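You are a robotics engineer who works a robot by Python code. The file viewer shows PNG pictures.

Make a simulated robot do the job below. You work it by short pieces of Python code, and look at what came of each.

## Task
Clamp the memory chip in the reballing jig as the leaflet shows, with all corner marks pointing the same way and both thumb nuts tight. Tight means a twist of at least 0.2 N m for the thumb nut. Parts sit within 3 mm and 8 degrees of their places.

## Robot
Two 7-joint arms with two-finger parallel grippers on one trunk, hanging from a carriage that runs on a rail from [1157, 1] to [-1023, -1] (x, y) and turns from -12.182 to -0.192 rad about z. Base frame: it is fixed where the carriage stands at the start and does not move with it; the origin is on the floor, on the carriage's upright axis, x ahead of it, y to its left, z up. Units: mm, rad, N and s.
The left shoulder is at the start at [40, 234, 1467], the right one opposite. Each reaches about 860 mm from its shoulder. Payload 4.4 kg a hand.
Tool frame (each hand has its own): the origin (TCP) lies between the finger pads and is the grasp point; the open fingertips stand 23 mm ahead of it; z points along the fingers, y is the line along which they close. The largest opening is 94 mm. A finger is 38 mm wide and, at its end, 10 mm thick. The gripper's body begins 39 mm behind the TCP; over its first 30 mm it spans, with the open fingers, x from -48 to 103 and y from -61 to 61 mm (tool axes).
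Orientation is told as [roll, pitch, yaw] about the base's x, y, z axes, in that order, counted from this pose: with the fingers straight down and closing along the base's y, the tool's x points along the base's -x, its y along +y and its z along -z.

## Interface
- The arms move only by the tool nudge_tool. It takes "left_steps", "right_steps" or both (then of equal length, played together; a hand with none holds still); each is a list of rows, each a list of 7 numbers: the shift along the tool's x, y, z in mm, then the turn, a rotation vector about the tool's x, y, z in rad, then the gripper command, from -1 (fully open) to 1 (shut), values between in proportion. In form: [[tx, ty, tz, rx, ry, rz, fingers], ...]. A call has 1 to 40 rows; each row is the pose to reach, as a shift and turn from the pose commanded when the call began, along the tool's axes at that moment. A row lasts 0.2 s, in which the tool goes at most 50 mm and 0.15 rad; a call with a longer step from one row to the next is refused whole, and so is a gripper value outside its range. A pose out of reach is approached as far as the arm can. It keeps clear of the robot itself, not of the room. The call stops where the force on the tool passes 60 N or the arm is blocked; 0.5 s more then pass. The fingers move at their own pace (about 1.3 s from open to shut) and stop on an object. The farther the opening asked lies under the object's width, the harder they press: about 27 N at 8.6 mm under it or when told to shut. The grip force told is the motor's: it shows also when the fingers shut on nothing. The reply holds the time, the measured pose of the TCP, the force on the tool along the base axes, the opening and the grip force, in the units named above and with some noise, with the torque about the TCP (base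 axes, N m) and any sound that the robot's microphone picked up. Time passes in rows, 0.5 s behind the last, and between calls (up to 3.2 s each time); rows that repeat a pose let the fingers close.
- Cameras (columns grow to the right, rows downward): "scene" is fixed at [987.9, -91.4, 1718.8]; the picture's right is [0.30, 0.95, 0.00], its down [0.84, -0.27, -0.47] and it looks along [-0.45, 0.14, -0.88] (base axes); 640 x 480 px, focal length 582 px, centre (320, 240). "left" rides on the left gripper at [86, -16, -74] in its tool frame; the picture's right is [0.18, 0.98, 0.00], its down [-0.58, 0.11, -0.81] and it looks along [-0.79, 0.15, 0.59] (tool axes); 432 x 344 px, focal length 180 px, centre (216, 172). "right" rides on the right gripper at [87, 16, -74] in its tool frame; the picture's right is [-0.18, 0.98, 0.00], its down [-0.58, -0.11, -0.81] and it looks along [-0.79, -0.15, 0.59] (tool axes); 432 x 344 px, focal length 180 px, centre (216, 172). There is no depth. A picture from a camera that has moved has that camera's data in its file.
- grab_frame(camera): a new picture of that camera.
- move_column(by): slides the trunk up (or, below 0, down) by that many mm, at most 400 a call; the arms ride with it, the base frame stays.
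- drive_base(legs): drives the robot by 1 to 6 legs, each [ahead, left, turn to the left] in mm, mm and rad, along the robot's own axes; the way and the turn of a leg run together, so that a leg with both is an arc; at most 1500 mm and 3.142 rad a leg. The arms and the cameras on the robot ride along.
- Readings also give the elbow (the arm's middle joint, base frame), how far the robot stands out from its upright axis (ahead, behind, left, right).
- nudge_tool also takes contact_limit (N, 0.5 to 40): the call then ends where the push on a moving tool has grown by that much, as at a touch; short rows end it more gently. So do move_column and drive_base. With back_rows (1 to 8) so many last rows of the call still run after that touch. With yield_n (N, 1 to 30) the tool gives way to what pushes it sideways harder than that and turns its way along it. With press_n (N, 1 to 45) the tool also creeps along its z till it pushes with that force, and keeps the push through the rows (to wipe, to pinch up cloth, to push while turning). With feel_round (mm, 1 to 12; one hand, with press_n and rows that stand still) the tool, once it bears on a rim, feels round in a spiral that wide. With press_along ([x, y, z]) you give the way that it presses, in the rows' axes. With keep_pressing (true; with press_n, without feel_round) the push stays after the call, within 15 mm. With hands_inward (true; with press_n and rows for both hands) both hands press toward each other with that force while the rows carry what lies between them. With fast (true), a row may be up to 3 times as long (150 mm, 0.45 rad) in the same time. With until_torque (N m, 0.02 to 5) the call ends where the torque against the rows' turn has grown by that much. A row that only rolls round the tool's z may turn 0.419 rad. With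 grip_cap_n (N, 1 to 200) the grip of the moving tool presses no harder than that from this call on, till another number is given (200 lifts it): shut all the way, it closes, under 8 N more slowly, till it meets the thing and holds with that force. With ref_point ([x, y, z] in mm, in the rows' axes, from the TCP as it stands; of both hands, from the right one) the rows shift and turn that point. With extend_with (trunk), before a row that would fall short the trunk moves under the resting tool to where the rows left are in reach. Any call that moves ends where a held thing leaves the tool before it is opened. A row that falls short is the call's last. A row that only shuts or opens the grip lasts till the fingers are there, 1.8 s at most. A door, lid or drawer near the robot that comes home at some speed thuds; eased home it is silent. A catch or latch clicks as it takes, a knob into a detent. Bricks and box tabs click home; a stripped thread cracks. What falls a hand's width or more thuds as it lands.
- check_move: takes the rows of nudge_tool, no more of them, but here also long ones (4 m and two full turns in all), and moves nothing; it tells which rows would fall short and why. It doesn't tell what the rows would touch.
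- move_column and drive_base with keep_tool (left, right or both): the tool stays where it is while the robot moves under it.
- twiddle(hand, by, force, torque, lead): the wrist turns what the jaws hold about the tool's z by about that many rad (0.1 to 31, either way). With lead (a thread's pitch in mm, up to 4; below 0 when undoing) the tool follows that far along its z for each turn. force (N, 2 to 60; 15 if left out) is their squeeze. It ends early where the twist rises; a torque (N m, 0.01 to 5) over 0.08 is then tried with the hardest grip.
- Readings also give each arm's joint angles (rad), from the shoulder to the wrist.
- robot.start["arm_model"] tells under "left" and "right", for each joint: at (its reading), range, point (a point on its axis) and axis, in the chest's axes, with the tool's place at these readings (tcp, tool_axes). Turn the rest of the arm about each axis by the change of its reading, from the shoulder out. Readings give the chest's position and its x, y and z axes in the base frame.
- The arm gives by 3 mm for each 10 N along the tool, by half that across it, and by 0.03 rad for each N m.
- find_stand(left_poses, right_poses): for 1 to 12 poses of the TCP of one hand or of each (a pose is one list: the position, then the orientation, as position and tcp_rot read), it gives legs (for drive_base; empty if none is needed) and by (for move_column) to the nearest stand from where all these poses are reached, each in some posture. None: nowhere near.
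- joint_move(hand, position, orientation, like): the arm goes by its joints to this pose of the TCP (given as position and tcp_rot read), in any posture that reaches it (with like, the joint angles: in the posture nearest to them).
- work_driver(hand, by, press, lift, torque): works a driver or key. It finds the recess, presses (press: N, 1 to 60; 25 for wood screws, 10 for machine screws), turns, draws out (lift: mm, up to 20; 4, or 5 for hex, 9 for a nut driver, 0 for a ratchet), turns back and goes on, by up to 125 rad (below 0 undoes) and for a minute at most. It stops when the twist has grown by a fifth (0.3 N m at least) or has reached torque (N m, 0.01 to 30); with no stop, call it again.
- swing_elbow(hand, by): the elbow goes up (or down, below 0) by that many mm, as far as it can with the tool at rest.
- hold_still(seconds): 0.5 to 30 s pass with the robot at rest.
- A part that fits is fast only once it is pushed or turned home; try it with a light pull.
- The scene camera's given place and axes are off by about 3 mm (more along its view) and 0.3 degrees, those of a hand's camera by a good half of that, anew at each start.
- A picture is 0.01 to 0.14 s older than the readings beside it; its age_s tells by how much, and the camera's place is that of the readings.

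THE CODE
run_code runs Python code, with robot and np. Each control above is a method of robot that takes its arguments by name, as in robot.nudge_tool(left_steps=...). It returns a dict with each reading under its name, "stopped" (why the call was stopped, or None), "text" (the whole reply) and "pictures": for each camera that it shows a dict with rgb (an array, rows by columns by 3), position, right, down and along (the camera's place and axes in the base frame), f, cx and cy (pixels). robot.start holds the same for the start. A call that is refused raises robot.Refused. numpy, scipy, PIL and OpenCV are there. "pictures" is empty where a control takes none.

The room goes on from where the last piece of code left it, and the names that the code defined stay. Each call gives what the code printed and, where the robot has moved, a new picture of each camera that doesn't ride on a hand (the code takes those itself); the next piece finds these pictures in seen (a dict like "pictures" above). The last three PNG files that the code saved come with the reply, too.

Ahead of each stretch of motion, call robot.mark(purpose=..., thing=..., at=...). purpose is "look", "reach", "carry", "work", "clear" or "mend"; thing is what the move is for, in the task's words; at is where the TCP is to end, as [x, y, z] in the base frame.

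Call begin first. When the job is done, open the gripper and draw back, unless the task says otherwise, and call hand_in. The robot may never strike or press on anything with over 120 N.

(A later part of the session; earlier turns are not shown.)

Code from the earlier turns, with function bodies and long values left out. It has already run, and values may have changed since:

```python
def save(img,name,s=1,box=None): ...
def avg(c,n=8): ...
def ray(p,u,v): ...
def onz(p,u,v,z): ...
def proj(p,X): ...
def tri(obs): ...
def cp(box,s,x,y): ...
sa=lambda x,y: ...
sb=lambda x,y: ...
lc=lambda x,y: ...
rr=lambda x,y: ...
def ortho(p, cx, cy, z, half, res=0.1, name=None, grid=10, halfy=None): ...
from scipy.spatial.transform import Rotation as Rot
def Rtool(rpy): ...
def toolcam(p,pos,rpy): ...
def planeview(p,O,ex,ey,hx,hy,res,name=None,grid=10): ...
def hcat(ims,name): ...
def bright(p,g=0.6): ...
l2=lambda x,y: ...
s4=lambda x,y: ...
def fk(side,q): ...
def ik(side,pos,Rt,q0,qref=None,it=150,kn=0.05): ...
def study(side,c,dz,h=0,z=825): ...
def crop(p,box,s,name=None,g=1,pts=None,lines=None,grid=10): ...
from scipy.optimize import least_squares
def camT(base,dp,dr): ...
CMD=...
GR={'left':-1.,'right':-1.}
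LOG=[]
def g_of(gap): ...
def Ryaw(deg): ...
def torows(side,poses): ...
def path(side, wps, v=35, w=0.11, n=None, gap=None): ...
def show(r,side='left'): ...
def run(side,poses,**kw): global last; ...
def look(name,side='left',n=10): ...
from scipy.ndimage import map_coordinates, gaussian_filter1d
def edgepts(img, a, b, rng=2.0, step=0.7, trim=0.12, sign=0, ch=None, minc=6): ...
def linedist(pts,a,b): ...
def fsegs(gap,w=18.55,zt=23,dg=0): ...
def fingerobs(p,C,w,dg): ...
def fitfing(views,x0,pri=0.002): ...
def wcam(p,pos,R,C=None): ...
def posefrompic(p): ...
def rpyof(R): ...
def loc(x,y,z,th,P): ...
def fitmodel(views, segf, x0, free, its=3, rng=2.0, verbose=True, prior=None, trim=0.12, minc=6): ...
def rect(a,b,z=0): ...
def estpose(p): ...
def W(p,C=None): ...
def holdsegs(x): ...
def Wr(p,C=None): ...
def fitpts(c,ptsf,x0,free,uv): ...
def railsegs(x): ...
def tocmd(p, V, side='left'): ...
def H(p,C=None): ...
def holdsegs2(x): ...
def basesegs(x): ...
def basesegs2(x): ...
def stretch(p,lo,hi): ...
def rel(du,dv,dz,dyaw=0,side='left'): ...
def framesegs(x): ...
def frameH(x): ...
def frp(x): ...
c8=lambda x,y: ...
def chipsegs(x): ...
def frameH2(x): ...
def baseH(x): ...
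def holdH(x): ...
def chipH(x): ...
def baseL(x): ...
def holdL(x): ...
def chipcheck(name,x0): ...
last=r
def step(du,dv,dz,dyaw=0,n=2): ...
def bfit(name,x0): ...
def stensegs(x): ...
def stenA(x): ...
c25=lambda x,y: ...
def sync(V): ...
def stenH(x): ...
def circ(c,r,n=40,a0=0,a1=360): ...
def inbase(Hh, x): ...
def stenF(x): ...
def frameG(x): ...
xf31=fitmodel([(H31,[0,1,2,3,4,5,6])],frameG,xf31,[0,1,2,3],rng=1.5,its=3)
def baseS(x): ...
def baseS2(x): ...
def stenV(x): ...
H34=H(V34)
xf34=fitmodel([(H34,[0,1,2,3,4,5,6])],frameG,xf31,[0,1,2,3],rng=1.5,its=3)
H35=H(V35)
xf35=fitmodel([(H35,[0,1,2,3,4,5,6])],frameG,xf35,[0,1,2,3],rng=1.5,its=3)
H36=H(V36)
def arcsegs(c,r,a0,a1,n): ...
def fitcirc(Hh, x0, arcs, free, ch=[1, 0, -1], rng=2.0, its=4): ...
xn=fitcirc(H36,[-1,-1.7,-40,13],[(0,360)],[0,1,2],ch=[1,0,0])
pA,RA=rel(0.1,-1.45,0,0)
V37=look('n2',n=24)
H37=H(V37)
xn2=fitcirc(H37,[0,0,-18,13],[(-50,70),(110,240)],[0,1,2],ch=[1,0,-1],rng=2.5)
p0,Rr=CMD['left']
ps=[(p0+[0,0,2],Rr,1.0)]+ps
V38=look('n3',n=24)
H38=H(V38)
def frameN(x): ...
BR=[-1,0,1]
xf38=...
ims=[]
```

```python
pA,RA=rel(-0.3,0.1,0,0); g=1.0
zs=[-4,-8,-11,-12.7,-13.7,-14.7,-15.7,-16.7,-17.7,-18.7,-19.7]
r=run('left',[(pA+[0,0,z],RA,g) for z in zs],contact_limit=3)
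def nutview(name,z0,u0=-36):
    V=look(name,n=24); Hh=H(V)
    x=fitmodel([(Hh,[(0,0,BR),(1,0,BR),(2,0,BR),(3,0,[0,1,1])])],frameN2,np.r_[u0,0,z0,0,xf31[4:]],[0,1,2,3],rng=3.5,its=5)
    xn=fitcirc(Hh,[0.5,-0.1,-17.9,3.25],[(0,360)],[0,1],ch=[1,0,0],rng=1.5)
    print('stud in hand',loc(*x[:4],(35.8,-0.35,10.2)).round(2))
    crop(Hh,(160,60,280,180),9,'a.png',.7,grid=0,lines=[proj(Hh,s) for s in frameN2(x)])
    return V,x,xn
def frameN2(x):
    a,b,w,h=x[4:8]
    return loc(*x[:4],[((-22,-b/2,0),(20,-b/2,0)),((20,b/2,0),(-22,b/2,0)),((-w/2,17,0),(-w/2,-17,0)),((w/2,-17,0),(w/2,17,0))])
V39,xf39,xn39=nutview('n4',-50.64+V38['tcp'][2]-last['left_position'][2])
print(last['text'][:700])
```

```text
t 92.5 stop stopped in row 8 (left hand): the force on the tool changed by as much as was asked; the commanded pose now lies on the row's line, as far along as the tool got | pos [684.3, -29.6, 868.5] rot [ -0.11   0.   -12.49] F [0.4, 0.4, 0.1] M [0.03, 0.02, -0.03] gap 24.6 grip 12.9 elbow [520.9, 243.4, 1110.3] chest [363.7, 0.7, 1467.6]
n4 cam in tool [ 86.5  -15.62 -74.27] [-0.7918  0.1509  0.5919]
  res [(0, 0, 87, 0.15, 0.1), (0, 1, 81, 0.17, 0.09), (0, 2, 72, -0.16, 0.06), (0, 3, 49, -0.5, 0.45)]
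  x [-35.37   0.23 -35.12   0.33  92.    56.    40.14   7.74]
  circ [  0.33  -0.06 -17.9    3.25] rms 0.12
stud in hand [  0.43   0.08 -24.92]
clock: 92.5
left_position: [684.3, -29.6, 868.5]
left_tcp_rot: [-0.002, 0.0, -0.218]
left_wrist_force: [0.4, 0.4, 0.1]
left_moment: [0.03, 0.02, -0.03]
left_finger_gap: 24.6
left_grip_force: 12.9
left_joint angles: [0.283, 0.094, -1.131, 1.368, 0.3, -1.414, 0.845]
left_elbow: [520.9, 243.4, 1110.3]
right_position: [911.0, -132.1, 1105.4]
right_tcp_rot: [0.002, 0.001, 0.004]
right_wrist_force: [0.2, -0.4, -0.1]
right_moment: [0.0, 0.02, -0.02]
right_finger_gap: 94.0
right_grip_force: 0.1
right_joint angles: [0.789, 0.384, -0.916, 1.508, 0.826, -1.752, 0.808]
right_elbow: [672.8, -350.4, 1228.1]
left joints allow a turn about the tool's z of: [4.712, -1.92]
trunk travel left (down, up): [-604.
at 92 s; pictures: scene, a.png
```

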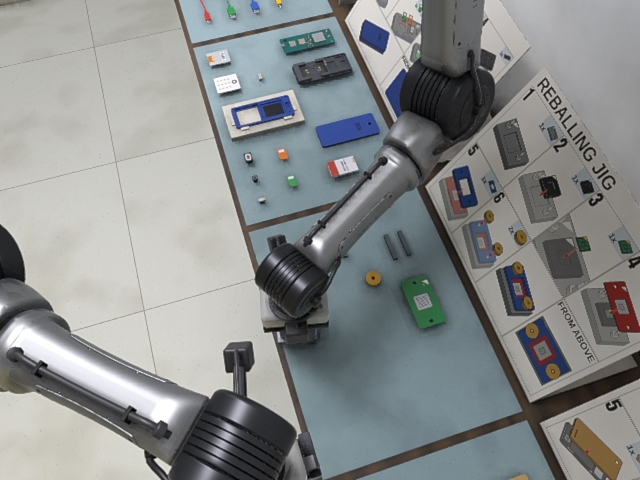

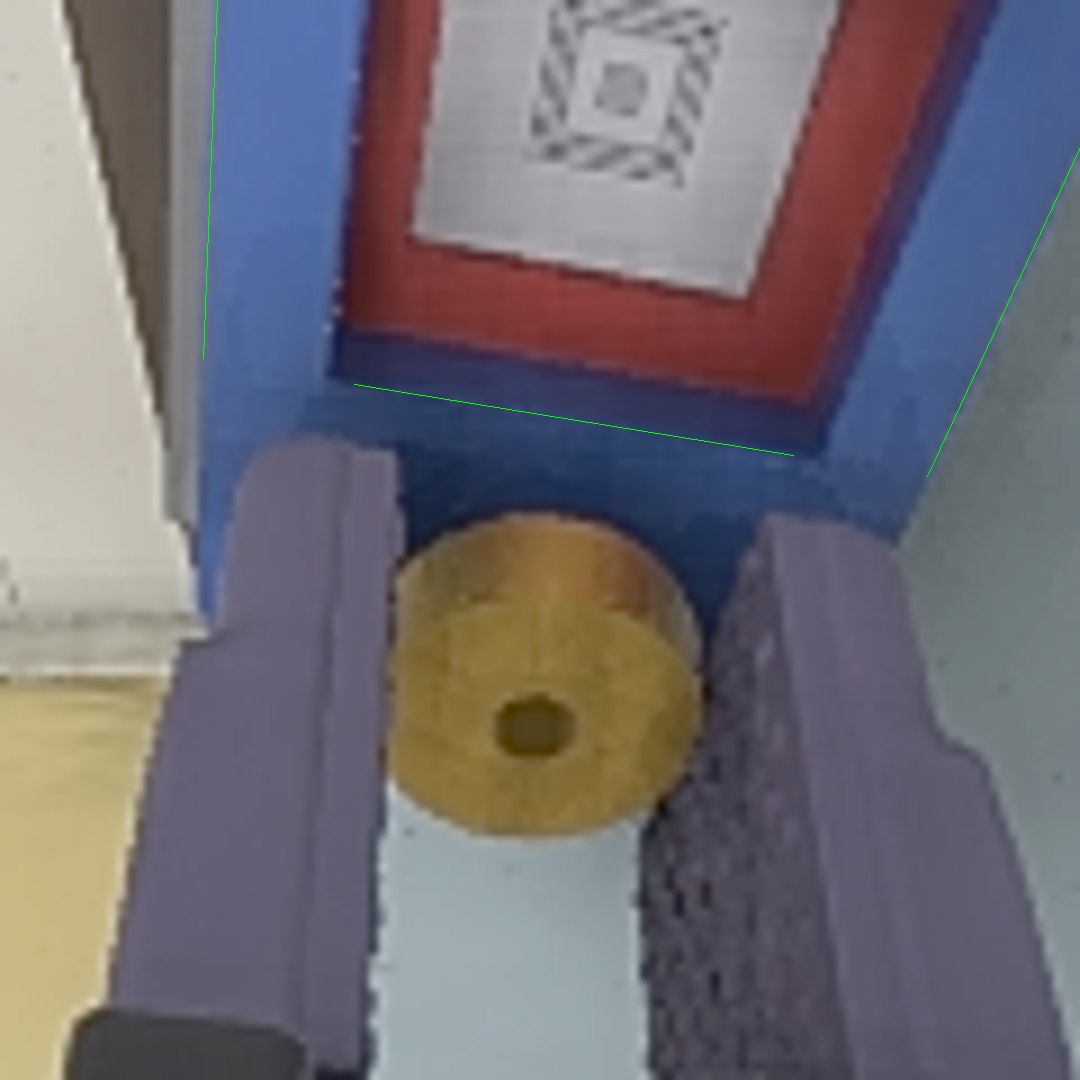

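```python
robot.mark(purpose='work',thing='first thumb nut',at=[684.3,-30,860])
def raw(rows,**kw):
    global last
    r=robot.nudge_tool(left_steps=[[float(v) for v in row] for row in rows],**kw); GR['left']=rows[-1][6]
    CMD['left']=[np.array(r['left_position'],float),Rtool(r['left_tcp_rot'])]
    last=r; LOG.append(r); show(r); return r
rows=[[0,0,0,0,0,0,1]]+[[0,0,0,0,0,a,1] for a in (0.2,0.55,0.95,1.35,1.75,2.15,2.55,2.95,3.3,3.55)]
print(robot.check_move(left_steps=rows)['text'])
r=raw(rows,press_n=4,until_torque=0.15)
print(r['text'][:420])
V40=look('n5',n=24); H40=H(V40)
xn40=fitcirc(H40,[0.5,-0.1,-17.9,3.25],[(0,360)],[0,1],ch=[1,0,0],rng=1.5)
crop(H40,(130,40,310,190),6,'a.png',.7,grid=0)
```

```text
every row is in reach
t 95.7 stop None | pos [682.8, -29.8, 865.5] rot [  0.23  -0.17 144.21] F [-2.2, -1.2, 1.5] M [0.01, 0.03, -0.03] gap 24.5 grip 16.3 elbow [677.7, 239.0, 1211.1] chest [363.4, 0.7, 1467.6]
clock: 95.7
left_position: [682.8, -29.8, 865.5]
left_tcp_rot: [0.004, -0.003, 2.517]
left_wrist_force: [-2.2, -1.2, 1.5]
left_moment: [0.01, 0.03, -0.03]
left_finger_gap: 24.5
left_grip_force: 16.3
left_joint angles: [0.859, 0.091, -2.019, 1.361, 0.873, -1.037, -2.129]
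left_elbow: [677.7, 239.0, 1211.1]
right_position: [910.6, -132.1, 1105.3]
right_tcp_rot: [0.002, 0.001, 0.004]
right_wrist_force: [0.0, 0.2, 0.2]
ri
n5 cam in tool [ 86.27 -16.68 -76.13] [-0.7924  0.1503  0.5912]
  circ [  1.81   0.28 -17.9    3.25] rms 0.11
at 96 s; pictures: scene, a.png
```

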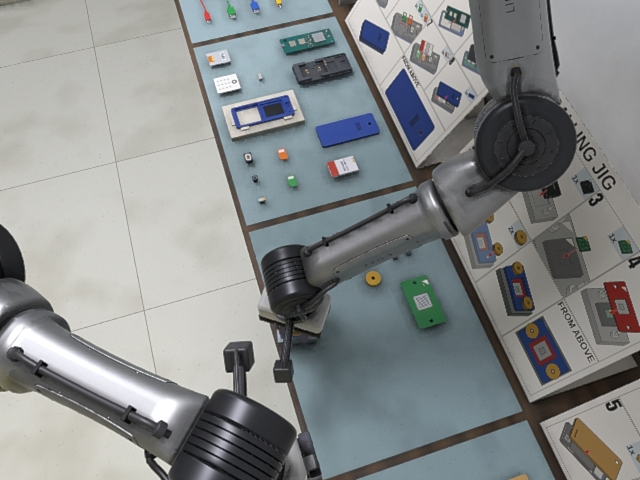

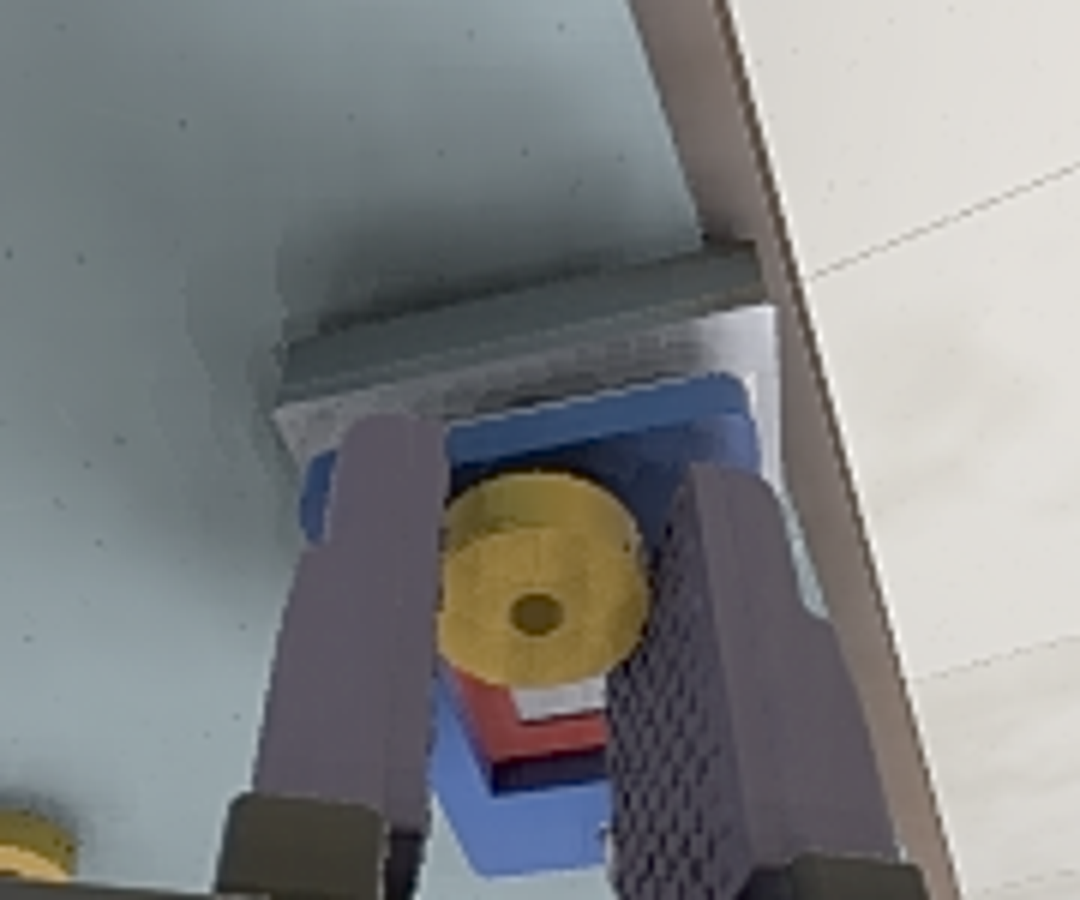

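```python
def frameE(x):
    a,b,w,h=x[4:8]
    return loc(*x[:4],[((a/2,-22,-h),(a/2,8,-h)),((a/2,-22,0),(a/2,8,0)),((-w/2,17,0),(-w/2,0,0)),((-a/2,22,0),(-a/2,2,0)),((-40,b/2,0),(-5,b/2,0)),((-w/2,17,-h),(-w/2,2,-h))])
th=-156.6; c0=loc(0.3,0,-32.3,th,(-36,0.35,0))
xf40=fitmodel([(H40,[0,1,2,3,4])],frameE,np.r_[c0,th,xf31[4:]],[0,1,2,3],rng=3,its=5)
print('stud',loc(*xf40[:4],(35.8,-0.35,10.2)), 'base heading',xf40[3]+144.21-360*(xf40[3]+144.21>180))
xn=fitcirc(H40,[0.3,0,-16.3,12.85],[(-60,60),(100,130)],[0,1,2],ch=[1,0,-1],rng=1.5)
xq=fitcirc(H40,[xn[0],xn[1],xn[2]-8.7,12.85],[(130,230)],[2],ch=[1,0,-1],rng=1.5)
crop(H40,(160,70,280,190),9,'a.png',.7,grid=0,lines=[proj(H40,s) for s in frameE(xf40)]+[proj(H40,circ(xn[:3],12.85)),proj(H40,circ(xq[:3],12.85))])
```

```text
res [(0, 0, 45, 0.5, 0.19), (0, 1, 47, -0.4, 0.16), (0, 2, 18, 0.1, 0.13), (0, 3, 19, -0.19, 0.17), (0, 4, 20, 0.05, 0.62)]
  x [  33.08   14.21  -33.09 -156.85   92.     56.     40.14    7.74]
stud [  0.02535652   0.45325002 -22.89334541] base heading -12.638874278780719
  circ [ -0.46  -0.45 -15.83  12.85] rms 0.33
  circ [ -0.46  -0.45 -24.34  12.85] rms 0.1
at 96 s; pictures: a.png
```

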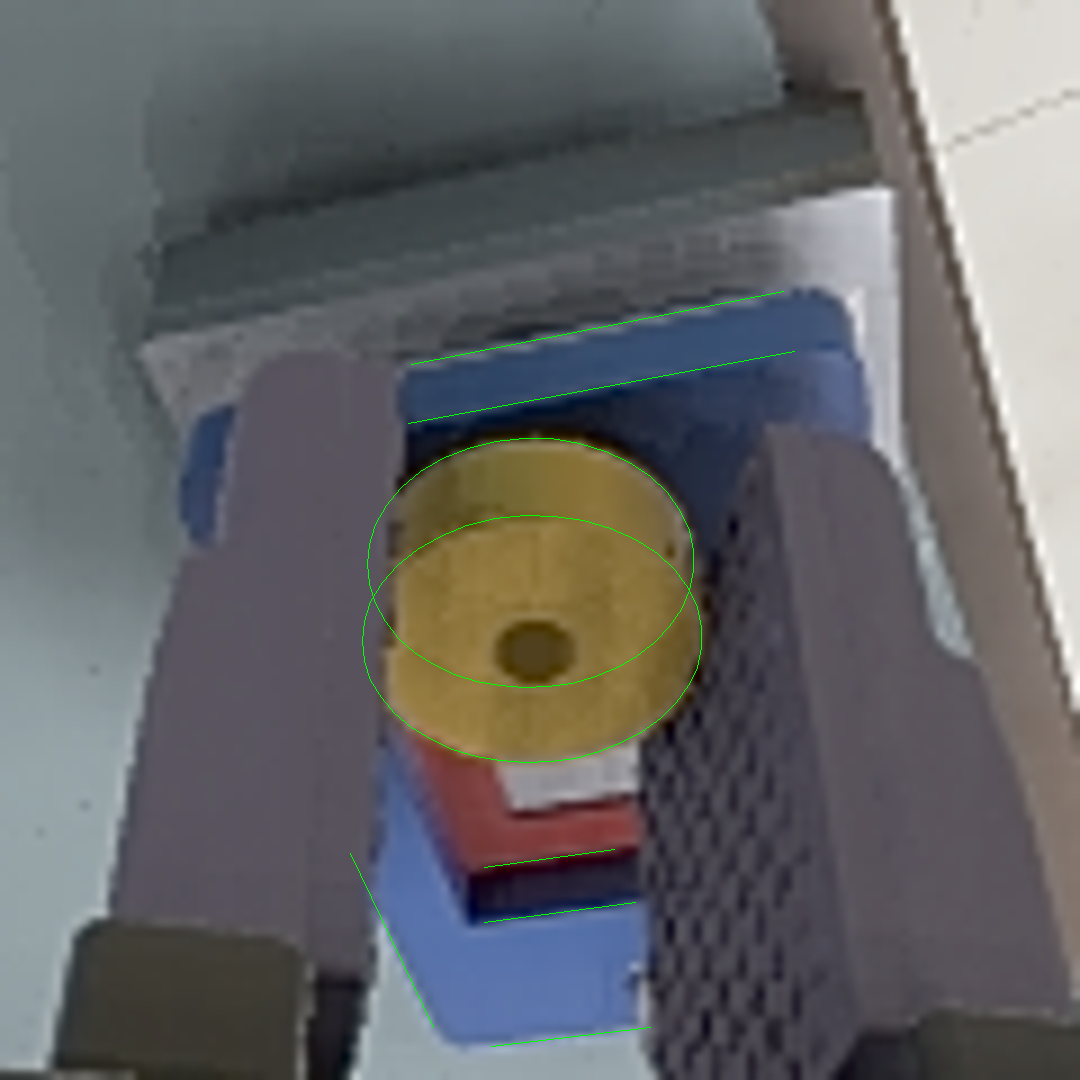

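```python
r=raw([[0,0,z,0,0,0,1] for z in (-1,-2,-2.7,-3.4,-4,-4.5)],contact_limit=5)
print(r['text'][:300])
V41=look('n6',n=24); H41=H(V41)
xf41=fitmodel([(H41,[0,1,2,3,4])],frameE,xf40+np.r_[0,0,-1,0,0,0,0,0],[0,1,2,3],rng=3.5,its=5)
xn41=fitcirc(H41,[1.3,0.2,-17.9,3.25],[(0,360)],[0,1],ch=[1,0,0],rng=1.5)
hcat([crop(Hh,(170,70,270,190),6,None,.7,grid=10) for Hh in (H40,H41)],'a.png')
```

```text
t 97.0 stop stopped in row 4 (left hand): the force on the tool changed by as much as was asked; the commanded pose now lies on the row's line, as far along as the tool got | pos [682.9, -29.6, 865.5] rot [  0.23  -0.29 144.33] F [-2.2, 1.5, 0.8] M [0.01, 0.01, -0.05] gap 24.5 grip 16.0 elbow [677.7, 239.0, 1211.1] chest [363.4, 0.8, 1467.6]
clock: 97.0
left_position: [682.9, -29.6, 865.5]
left_tcp_rot: [0.004, -0.005, 2.519]
left_wrist_force: [-2.2, 1.5, 0.8]
left_moment: [0.01, 0.01, -0.05]
left_finger_gap: 24.5
left_grip_force: 16.0
left_joint angles: [0.857, 0.091, -2.019, 1.36, 0.873, -1.037, -2.128]
left_elbow: [677.7, 239.0, 1211
n6 cam in tool [ 86.23 -16.57 -76.3 ] [-0.7913  0.1502  0.5927]
  res [(0, 0, 45, 0.47, 0.19), (0, 1, 47, -0.42, 0.15), (0, 2, 18, 0.1, 0.13), (0, 3, 19, -0.2, 0.17), (0, 4, 21, 0.01, 0.62)]
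  x [  33.14   14.15  -33.14 -156.84   92.     56.     40.14    7.74]
  circ [  1.81   0.24 -17.9    3.25] rms 0.1
at 97 s; pictures: scene, a.png
```

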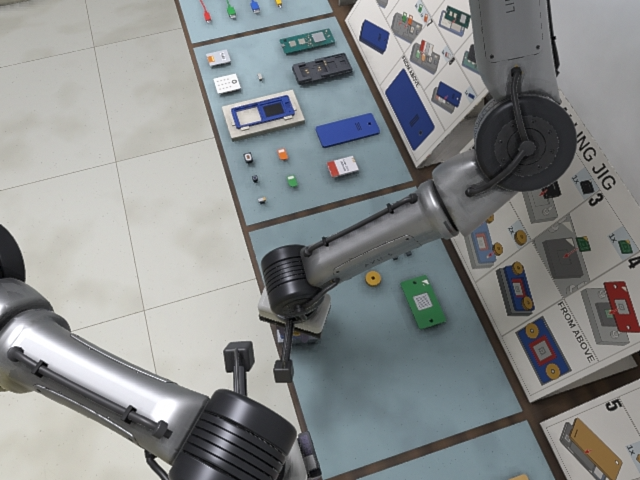

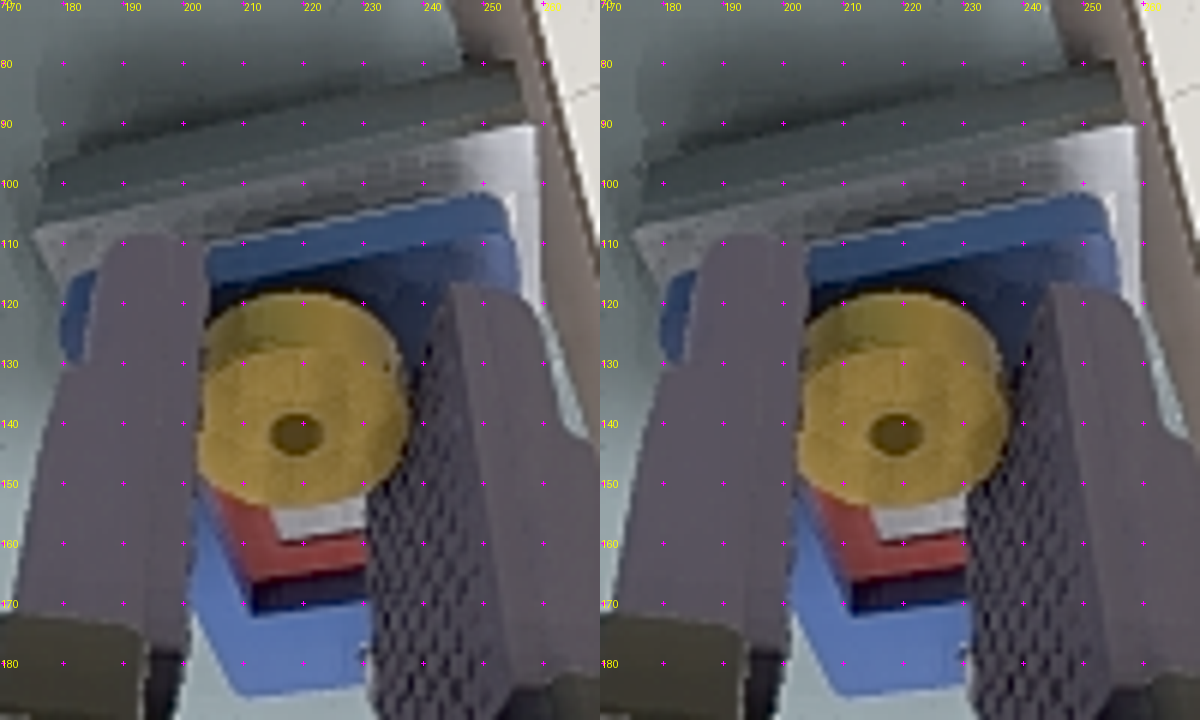

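```python
def tw(**kw):
    global last
    r=robot.twiddle(hand='left',**kw); last=r; LOG.append(r); show(r)
    CMD['left']=[np.array(r['left_position'],float),Rtool(r['left_tcp_rot'])]; GR['left']=g_of(r['left_finger_gap'])
    print([l for l in r['text'].split('\n') if not l.startswith(('right_','chest','left_pos','left_tcp','left_wr','left_mom','trunk','robot x'))])
    return r
r=tw(by=20,force=15,torque=0.3,lead=1.0)
V42=look('n7',n=24); H42=H(V42)
crop(H42,(110,20,330,200),5.5,'a.png',.7,grid=0)
```

```text
t 164.2 stop None | pos [681.5, -29.6, 861.8] rot [ -0.29   0.11 103.71] F [-0.1, 0.9, 0.0] M [0.0, 0.03, -0.01] gap 38.3 grip 0.1 elbow [674.2, 242.1, 1208.4] chest [363.7, 0.7, 1467.6]
['clock: 164.2', 'left_mean force: [0.75, -0.46, 0.07]', 'left_finger_gap: 38.3', 'left_grip_force: 0.1', 'left_joint angles: [0.841, 0.094, -2.009, 1.36, 0.843, -1.04, -2.833]', 'left_elbow: [674.2, 242.1, 1208.4]', 'stands out: [601.0, 94.0, 318.0, 435.0]', 'fingers rolled: 19.548', 'strokes: 7']
n7 cam in tool [ 85.38 -16.86 -76.05] [-0.7912  0.1496  0.593 ]
at 164 s; pictures: scene, a.png
```

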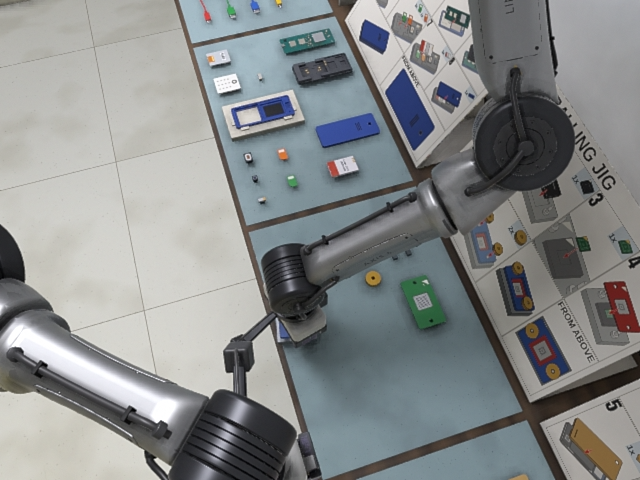

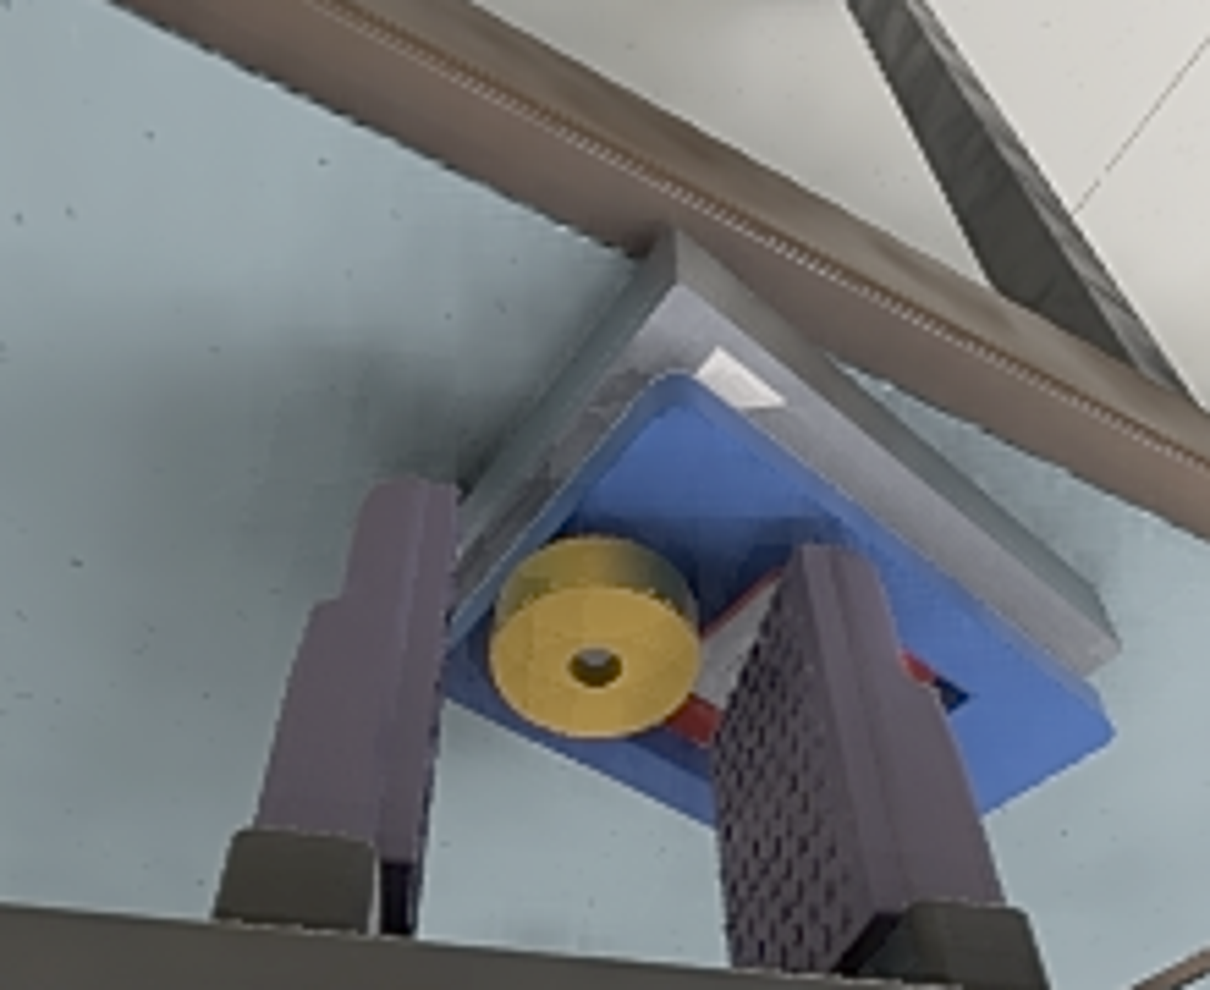

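```python
def frameAll(x):
    a,b,w,h=x[4:8]
    return loc(*x[:4],[((a/2,-23,-h),(a/2,5,-h)),((a/2,-23,0),(a/2,-8,0)),((-40,-b/2,-h),(41,-b/2,-h)),((-40,-b/2,0),(41,-b/2,0)),((-a/2,-6,0),(-a/2,-23,0)),((40,b/2,0),(10,b/2,0))])
th=-12.5-103.71; c0=loc(0,-1.5,-29.5,th,(-35.8,0.35,0))
xf42=fitmodel([(H42,[0,2,4,5])],frameAll,np.r_[c0,th,xf31[4:]],[0,1,2,3],rng=3.5,its=5)
xf42=fitmodel([(H42,[0,1,2,3,4,5])],frameAll,xf42,[0,1,2,3],rng=1.5,its=3)
print('stud',loc(*xf42[:4],(35.8,-0.35,10.2)), 'base heading',xf42[3]+103.71)
xn=fitcirc(H42,[0,-1.5,-16.3,12.85],[(-100,100)],[0,1,2],ch=[1,0,-1],rng=2.5)
xo=fitcirc(H42,[xn[0],xn[1],xn[2],3.25],[(-100,100)],[0,1],ch=[1,0,0],rng=1.5)
xq=fitcirc(H42,[xn[0],xn[1],xn[2]-8.7,12.85],[(130,230)],[2],ch=[1,0,-1],rng=1.5)
crop(H42,(170,60,320,190),8,'a.png',.7,grid=0,lines=[proj(H42,s) for s in frameAll(xf42)]+[proj(H42,circ(xn[:3],12.85)),proj(H42,circ(xq[:3],12.85)),proj(H42,circ(xo[:3],3.25)),proj(H42,circ(loc(*xf42[:4],(35.8,-0.35,10.2)),1.9))])
```

```text
res [(0, 0, 40, 0.56, 0.53), (0, 2, 95, -0.26, 0.39), (0, 4, 21, 0.21, 0.09), (0, 5, 34, -0.24, 0.12)]
  x [  15.88   31.03  -29.52 -116.37   92.     56.     40.14    7.74]
  res [(0, 0, 40, 0.4, 0.57), (0, 1, 23, 0.1, 0.27), (0, 2, 96, -0.46, 0.33), (0, 3, 89, 0.19, 0.42), (0, 4, 21, 0.2, 0.1), (0, 5, 34, -0.3, 0.1)]
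  x [  15.6    31.03  -29.4  -116.04   92.     56.     40.14    7.74]
stud [ -0.42844593  -0.98059054 -19.20043435] base heading -12.333877516029844
  circ [ -1.04  -1.13 -15.88  12.85] rms 0.12
  circ [ -0.99  -1.11 -15.88   3.25] rms 0.11
  circ [ -1.04  -1.13 -24.54  12.85] rms 0.25
at 164 s; pictures: a.png
```

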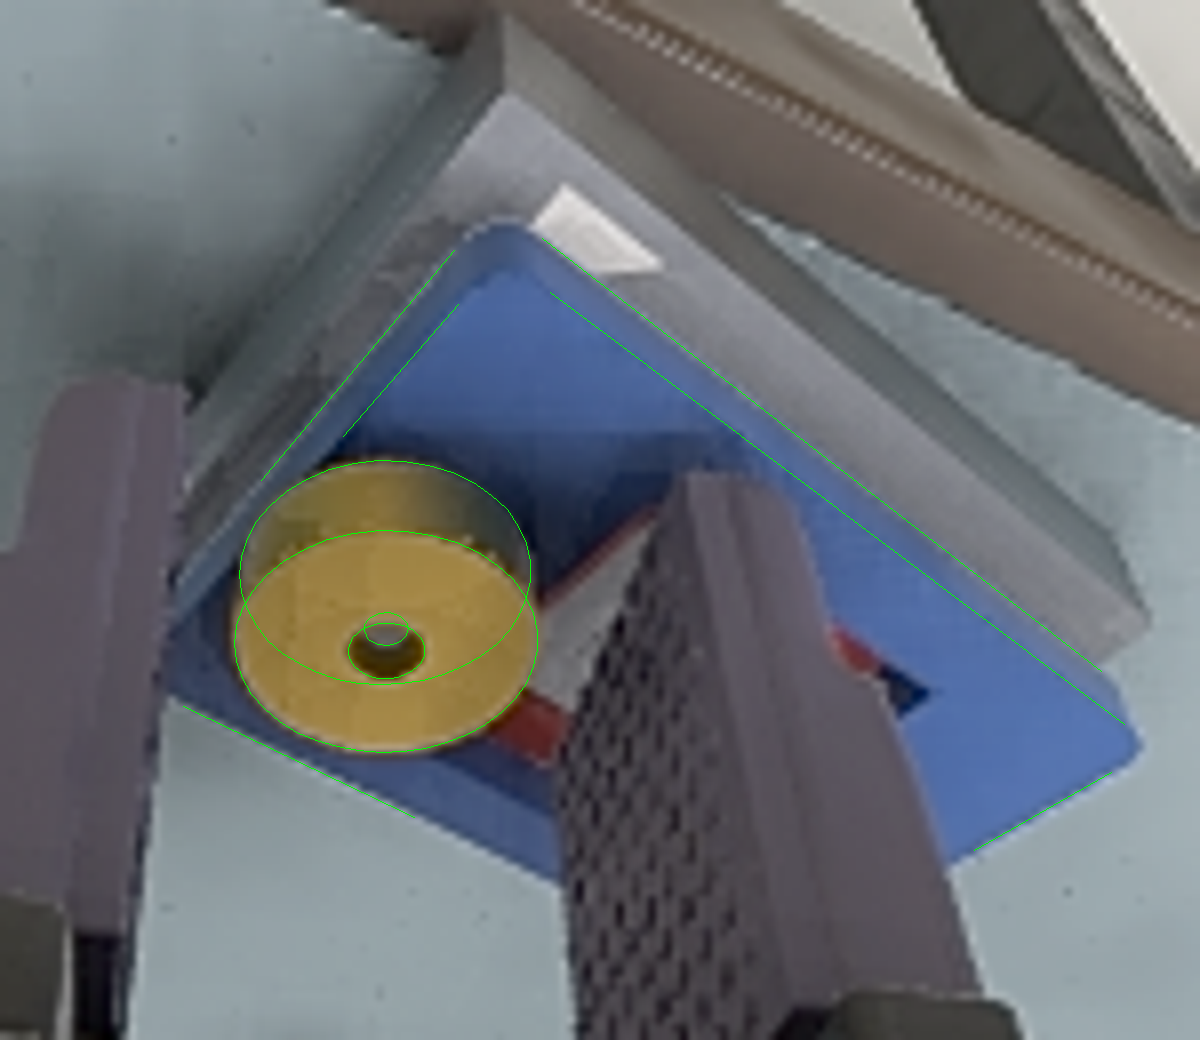

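```python
r=raw([[0.7,-1.1,-0.8,0,0,0,GR['left']]]*2)
r=tw(by=31,force=15,torque=0.07,lead=1.0)
V43=look('n8',n=24); H43=H(V43)
crop(H43,(110,20,330,200),5.5,'a.png',.7,grid=0)
```

```text
t 164.7 stop None | pos [682.5, -29.5, 864.9] rot [ -0.29   0.11 103.71] F [-0.2, -0.4, 0.0] M [-0.01, 0.0, 0.0] gap 38.3 grip 0.1 elbow [674.6, 243.1, 1207.4] chest [363.7, 0.7, 1467.6]
t 187.1 stop the twist at the wrist rose to the torque asked for | pos [682.8, -30.2, 864.5] rot [ 1.1000e-01  8.6000e-01 -1.4822e+02] F [-0.7, -0.5, 0.1] M [-0.01, 0.01, -0.02] gap 38.3 grip 0.0 elbow [589.3, 259.5, 1141.0] chest [363.7, 0.7, 1467.6]
['clock: 187.1', 'left_mean force: [-0.04, 0.24, 0.06]', 'left_finger_gap: 38.3', 'left_grip_force: 0.0', 'left_joint angles: [0.52, 0.152, -1.513, 1.358, 0.538, -1.29, -1.253]', 'left_elbow: [589.3, 259.5, 1141.0]', 'stands out: [601.0, 94.0, 327.0, 435.0]', 'fingers rolled: 1.972', 'strokes: 3', 'stopped: the twist at the wrist rose to the torque asked for']
n8 cam in tool [ 88.08 -16.8  -73.92] [-0.7927  0.1494  0.5911]
at 187 s; pictures: scene, a.png
```

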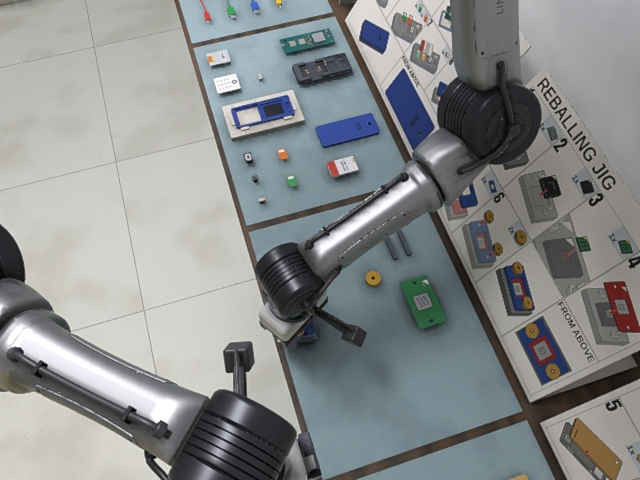

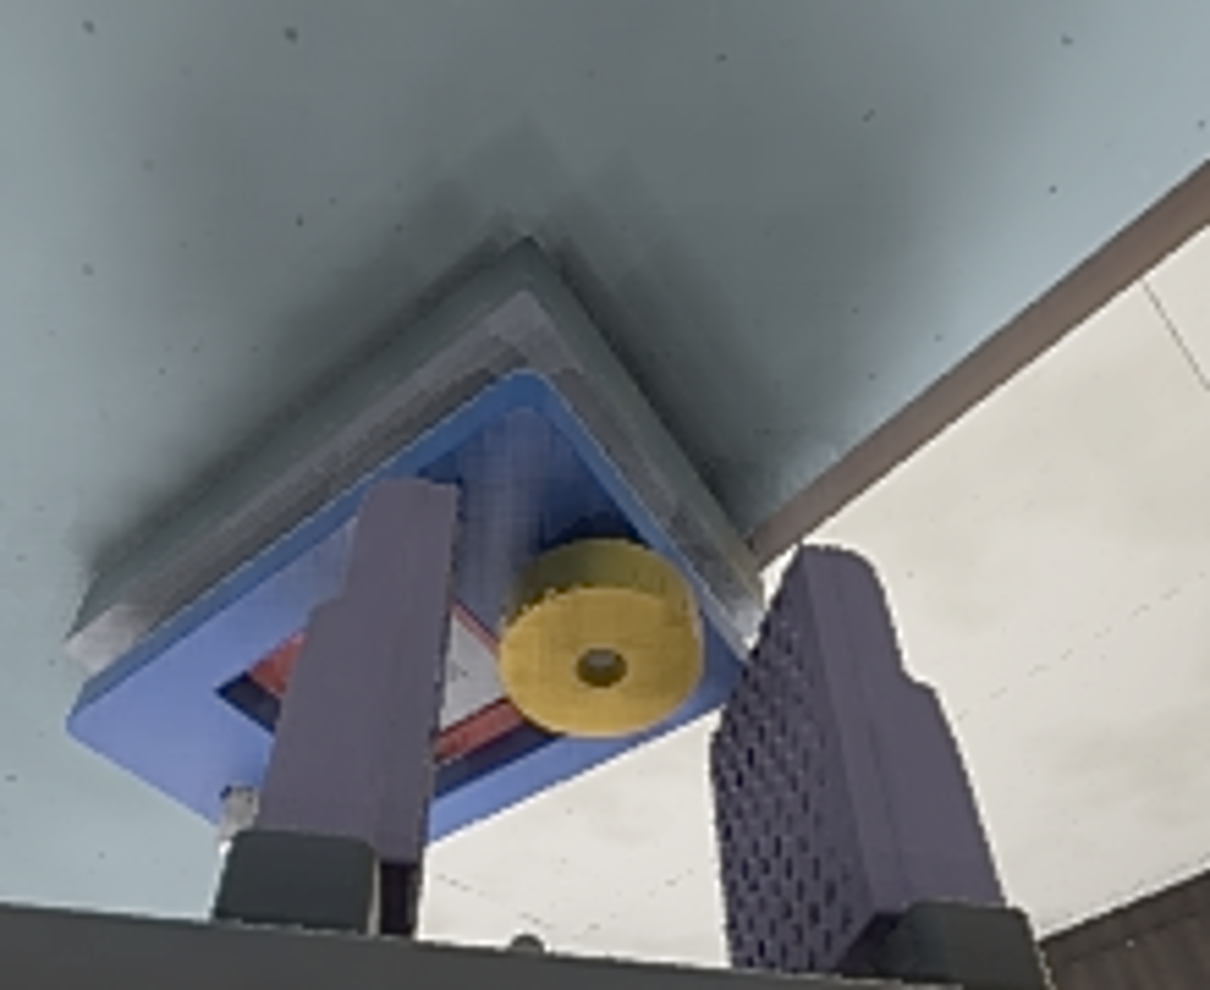

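```python
def frameAll2(x):
    a,b,w,h=x[4:8]
    return loc(*x[:4],[((a/2,-5,-h),(a/2,23,-h)),((a/2,8,0),(a/2,23,0)),((41,b/2,-h),(22,b/2,-h)),((5,b/2,-h),(-40,b/2,-h)),((-a/2,23,0),(-a/2,5,0)),((-10,-b/2,0),(15,-b/2,0)),((0,b/2,0),(-40,b/2,0))])
# use the true hand orientation so that tilt is accounted for
def HW(V):
    R=estpose(V)[1]; return wcam(V,(0,0,0),R)
G43=HW(V43); c0=loc(0,0,-30,-12.4,(-35.8,0.35,0))
xf43=fitmodel([(G43,[0,2,3,4,5])],frameAll2,np.r_[c0,-12.4,xf31[4:]],[0,1,2,3],rng=3.5,its=5)
xf43=fitmodel([(G43,[0,1,2,3,4,5,6])],frameAll2,xf43,[0,1,2,3],rng=1.5,its=3)
print('stud',loc(*xf43[:4],(35.8,-0.35,10.2)))
xn=fitcirc(H43,[0,-0.5,-16.3,12.85],[(-100,100)],[0,1,2],ch=[1,0,-1],rng=2.5)
xq=fitcirc(H43,[xn[0],xn[1],xn[2]-8.7,12.85],[(130,230)],[2],ch=[1,0,-1],rng=1.5)
crop(G43,(115,60,265,190),8,'a.png',.7,grid=0,lines=[proj(G43,s) for s in frameAll2(xf43)]+[proj(H43,circ(xn[:3],12.85)),proj(H43,circ(xq[:3],12.85)),proj(G43,circ(loc(*xf43[:4],(35.8,-0.35,10.2)),1.9))])
print(rpyof(estpose(V43)[1]))
```

```text
res [(0, 0, 39, -0.01, 0.26), (0, 2, 28, 0.01, 0.09), (0, 3, 48, 0.07, 0.34), (0, 4, 22, -0.07, 0.08), (0, 5, 25, 0.15, 0.11)]
  x [-34.9    7.79 -30.65 -12.    92.    56.    40.14   7.74]
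  res [(0, 0, 38, 0.1, 0.33), (0, 1, 23, -0.1, 0.2), (0, 2, 28, -0.01, 0.1), (0, 3, 48, 0.3, 0.31), (0, 4, 22, -0.1, 0.09), (0, 5, 25, 0.1, 0.12), (0, 6, 42, -0.2, 0.06)]
  x [-34.99   7.63 -30.76 -11.75  92.    56.    40.14   7.74]
stud [-1.59818657e-02 -2.99009661e-03 -2.05649905e+01]
  circ [  1.74   0.   -18.53  12.85] rms 0.15
  circ [  1.74   0.   -28.04  12.85] rms 0.15
[ 1.15876734e-01  8.42523853e-01 -1.48204613e+02]
at 187 s; pictures: a.png
```

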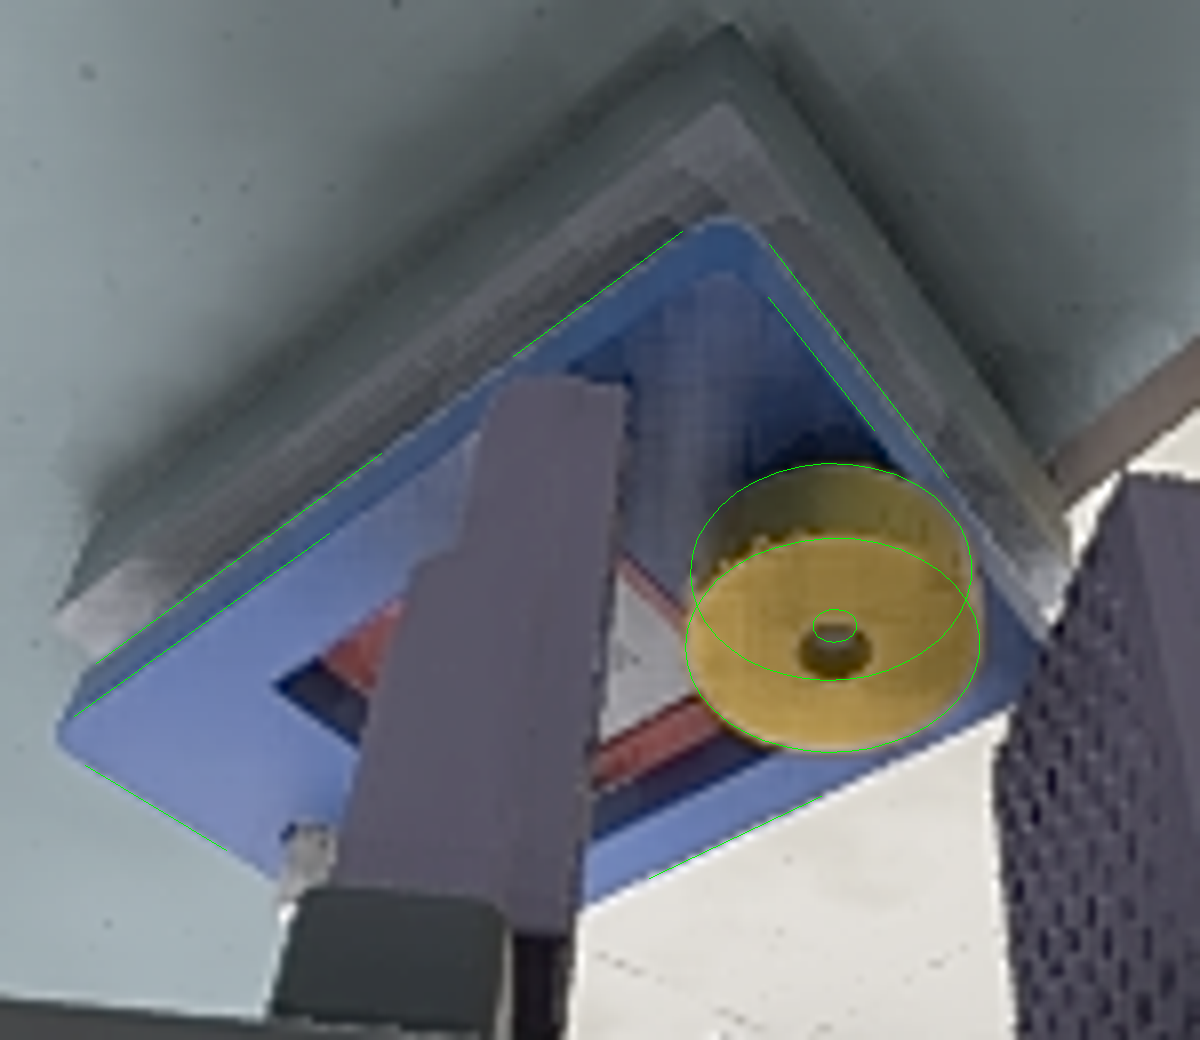

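```python
def level(V,du=0,dv=0,dz=0,k=0.75):
    R=estpose(V)[1]; Rt=Ryaw(rpyof(R)[2]); rv=Rot.from_matrix(R.T@Rt).as_rotvec()*k; rv[2]=0
    t=np.array([0,0,20.])-Rot.from_rotvec(rv).apply([0,0,20.])+[-du,dv,-dz]
    return raw([[*t,*rv,GR['left']]]*2)
level(V43)
r=tw(by=16,force=15,torque=0.15,lead=1.0)
V44=look('n9',n=24); H44=H(V44)
crop(H44,(110,20,330,200),5.5,'a.png',.7,grid=0)
crop(H44,(195,115,240,160),20,'b.png',.8,grid=5)
```

```text
t 187.6 stop None | pos [682.9, -30.1, 864.5] rot [ 0.0000e+00  1.1000e-01 -1.4828e+02] F [0.2, 0.1, 0.3] M [0.0, 0.01, 0.02] gap 38.3 grip 0.0 elbow [591.7, 260.8, 1144.4] chest [363.7, 0.7, 1467.6]
t 198.6 stop the twist at the wrist rose to the torque asked for | pos [683.0, -30.1, 864.3] rot [ 0.0000e+00  1.1000e-01 -1.5756e+02] F [0.0, 0.2, -0.7] M [-0.02, -0.02, 0.0] gap 38.3 grip 0.1 elbow [598.5, 263.5, 1146.6] chest [363.7, 0.7, 1467.6]
['clock: 198.6', 'left_mean force: [-0.02, 0.19, -0.11]', 'left_finger_gap: 38.3', 'left_grip_force: 0.1', 'left_joint angles: [0.55, 0.154, -1.552, 1.354, 0.579, -1.269, -1.398]', 'left_elbow: [598.5, 263.5, 1146.6]', 'stands out: [601.0, 94.0, 326.0, 435.0]', 'fingers rolled: 0.035', 'strokes: 2', 'stopped: the twist at the wrist rose to the torque asked for']
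n9 cam in tool [ 87.01 -15.95 -74.63] [-0.7925  0.1465  0.592 ]
at 199 s; pictures: scene, a.png, b.png
```

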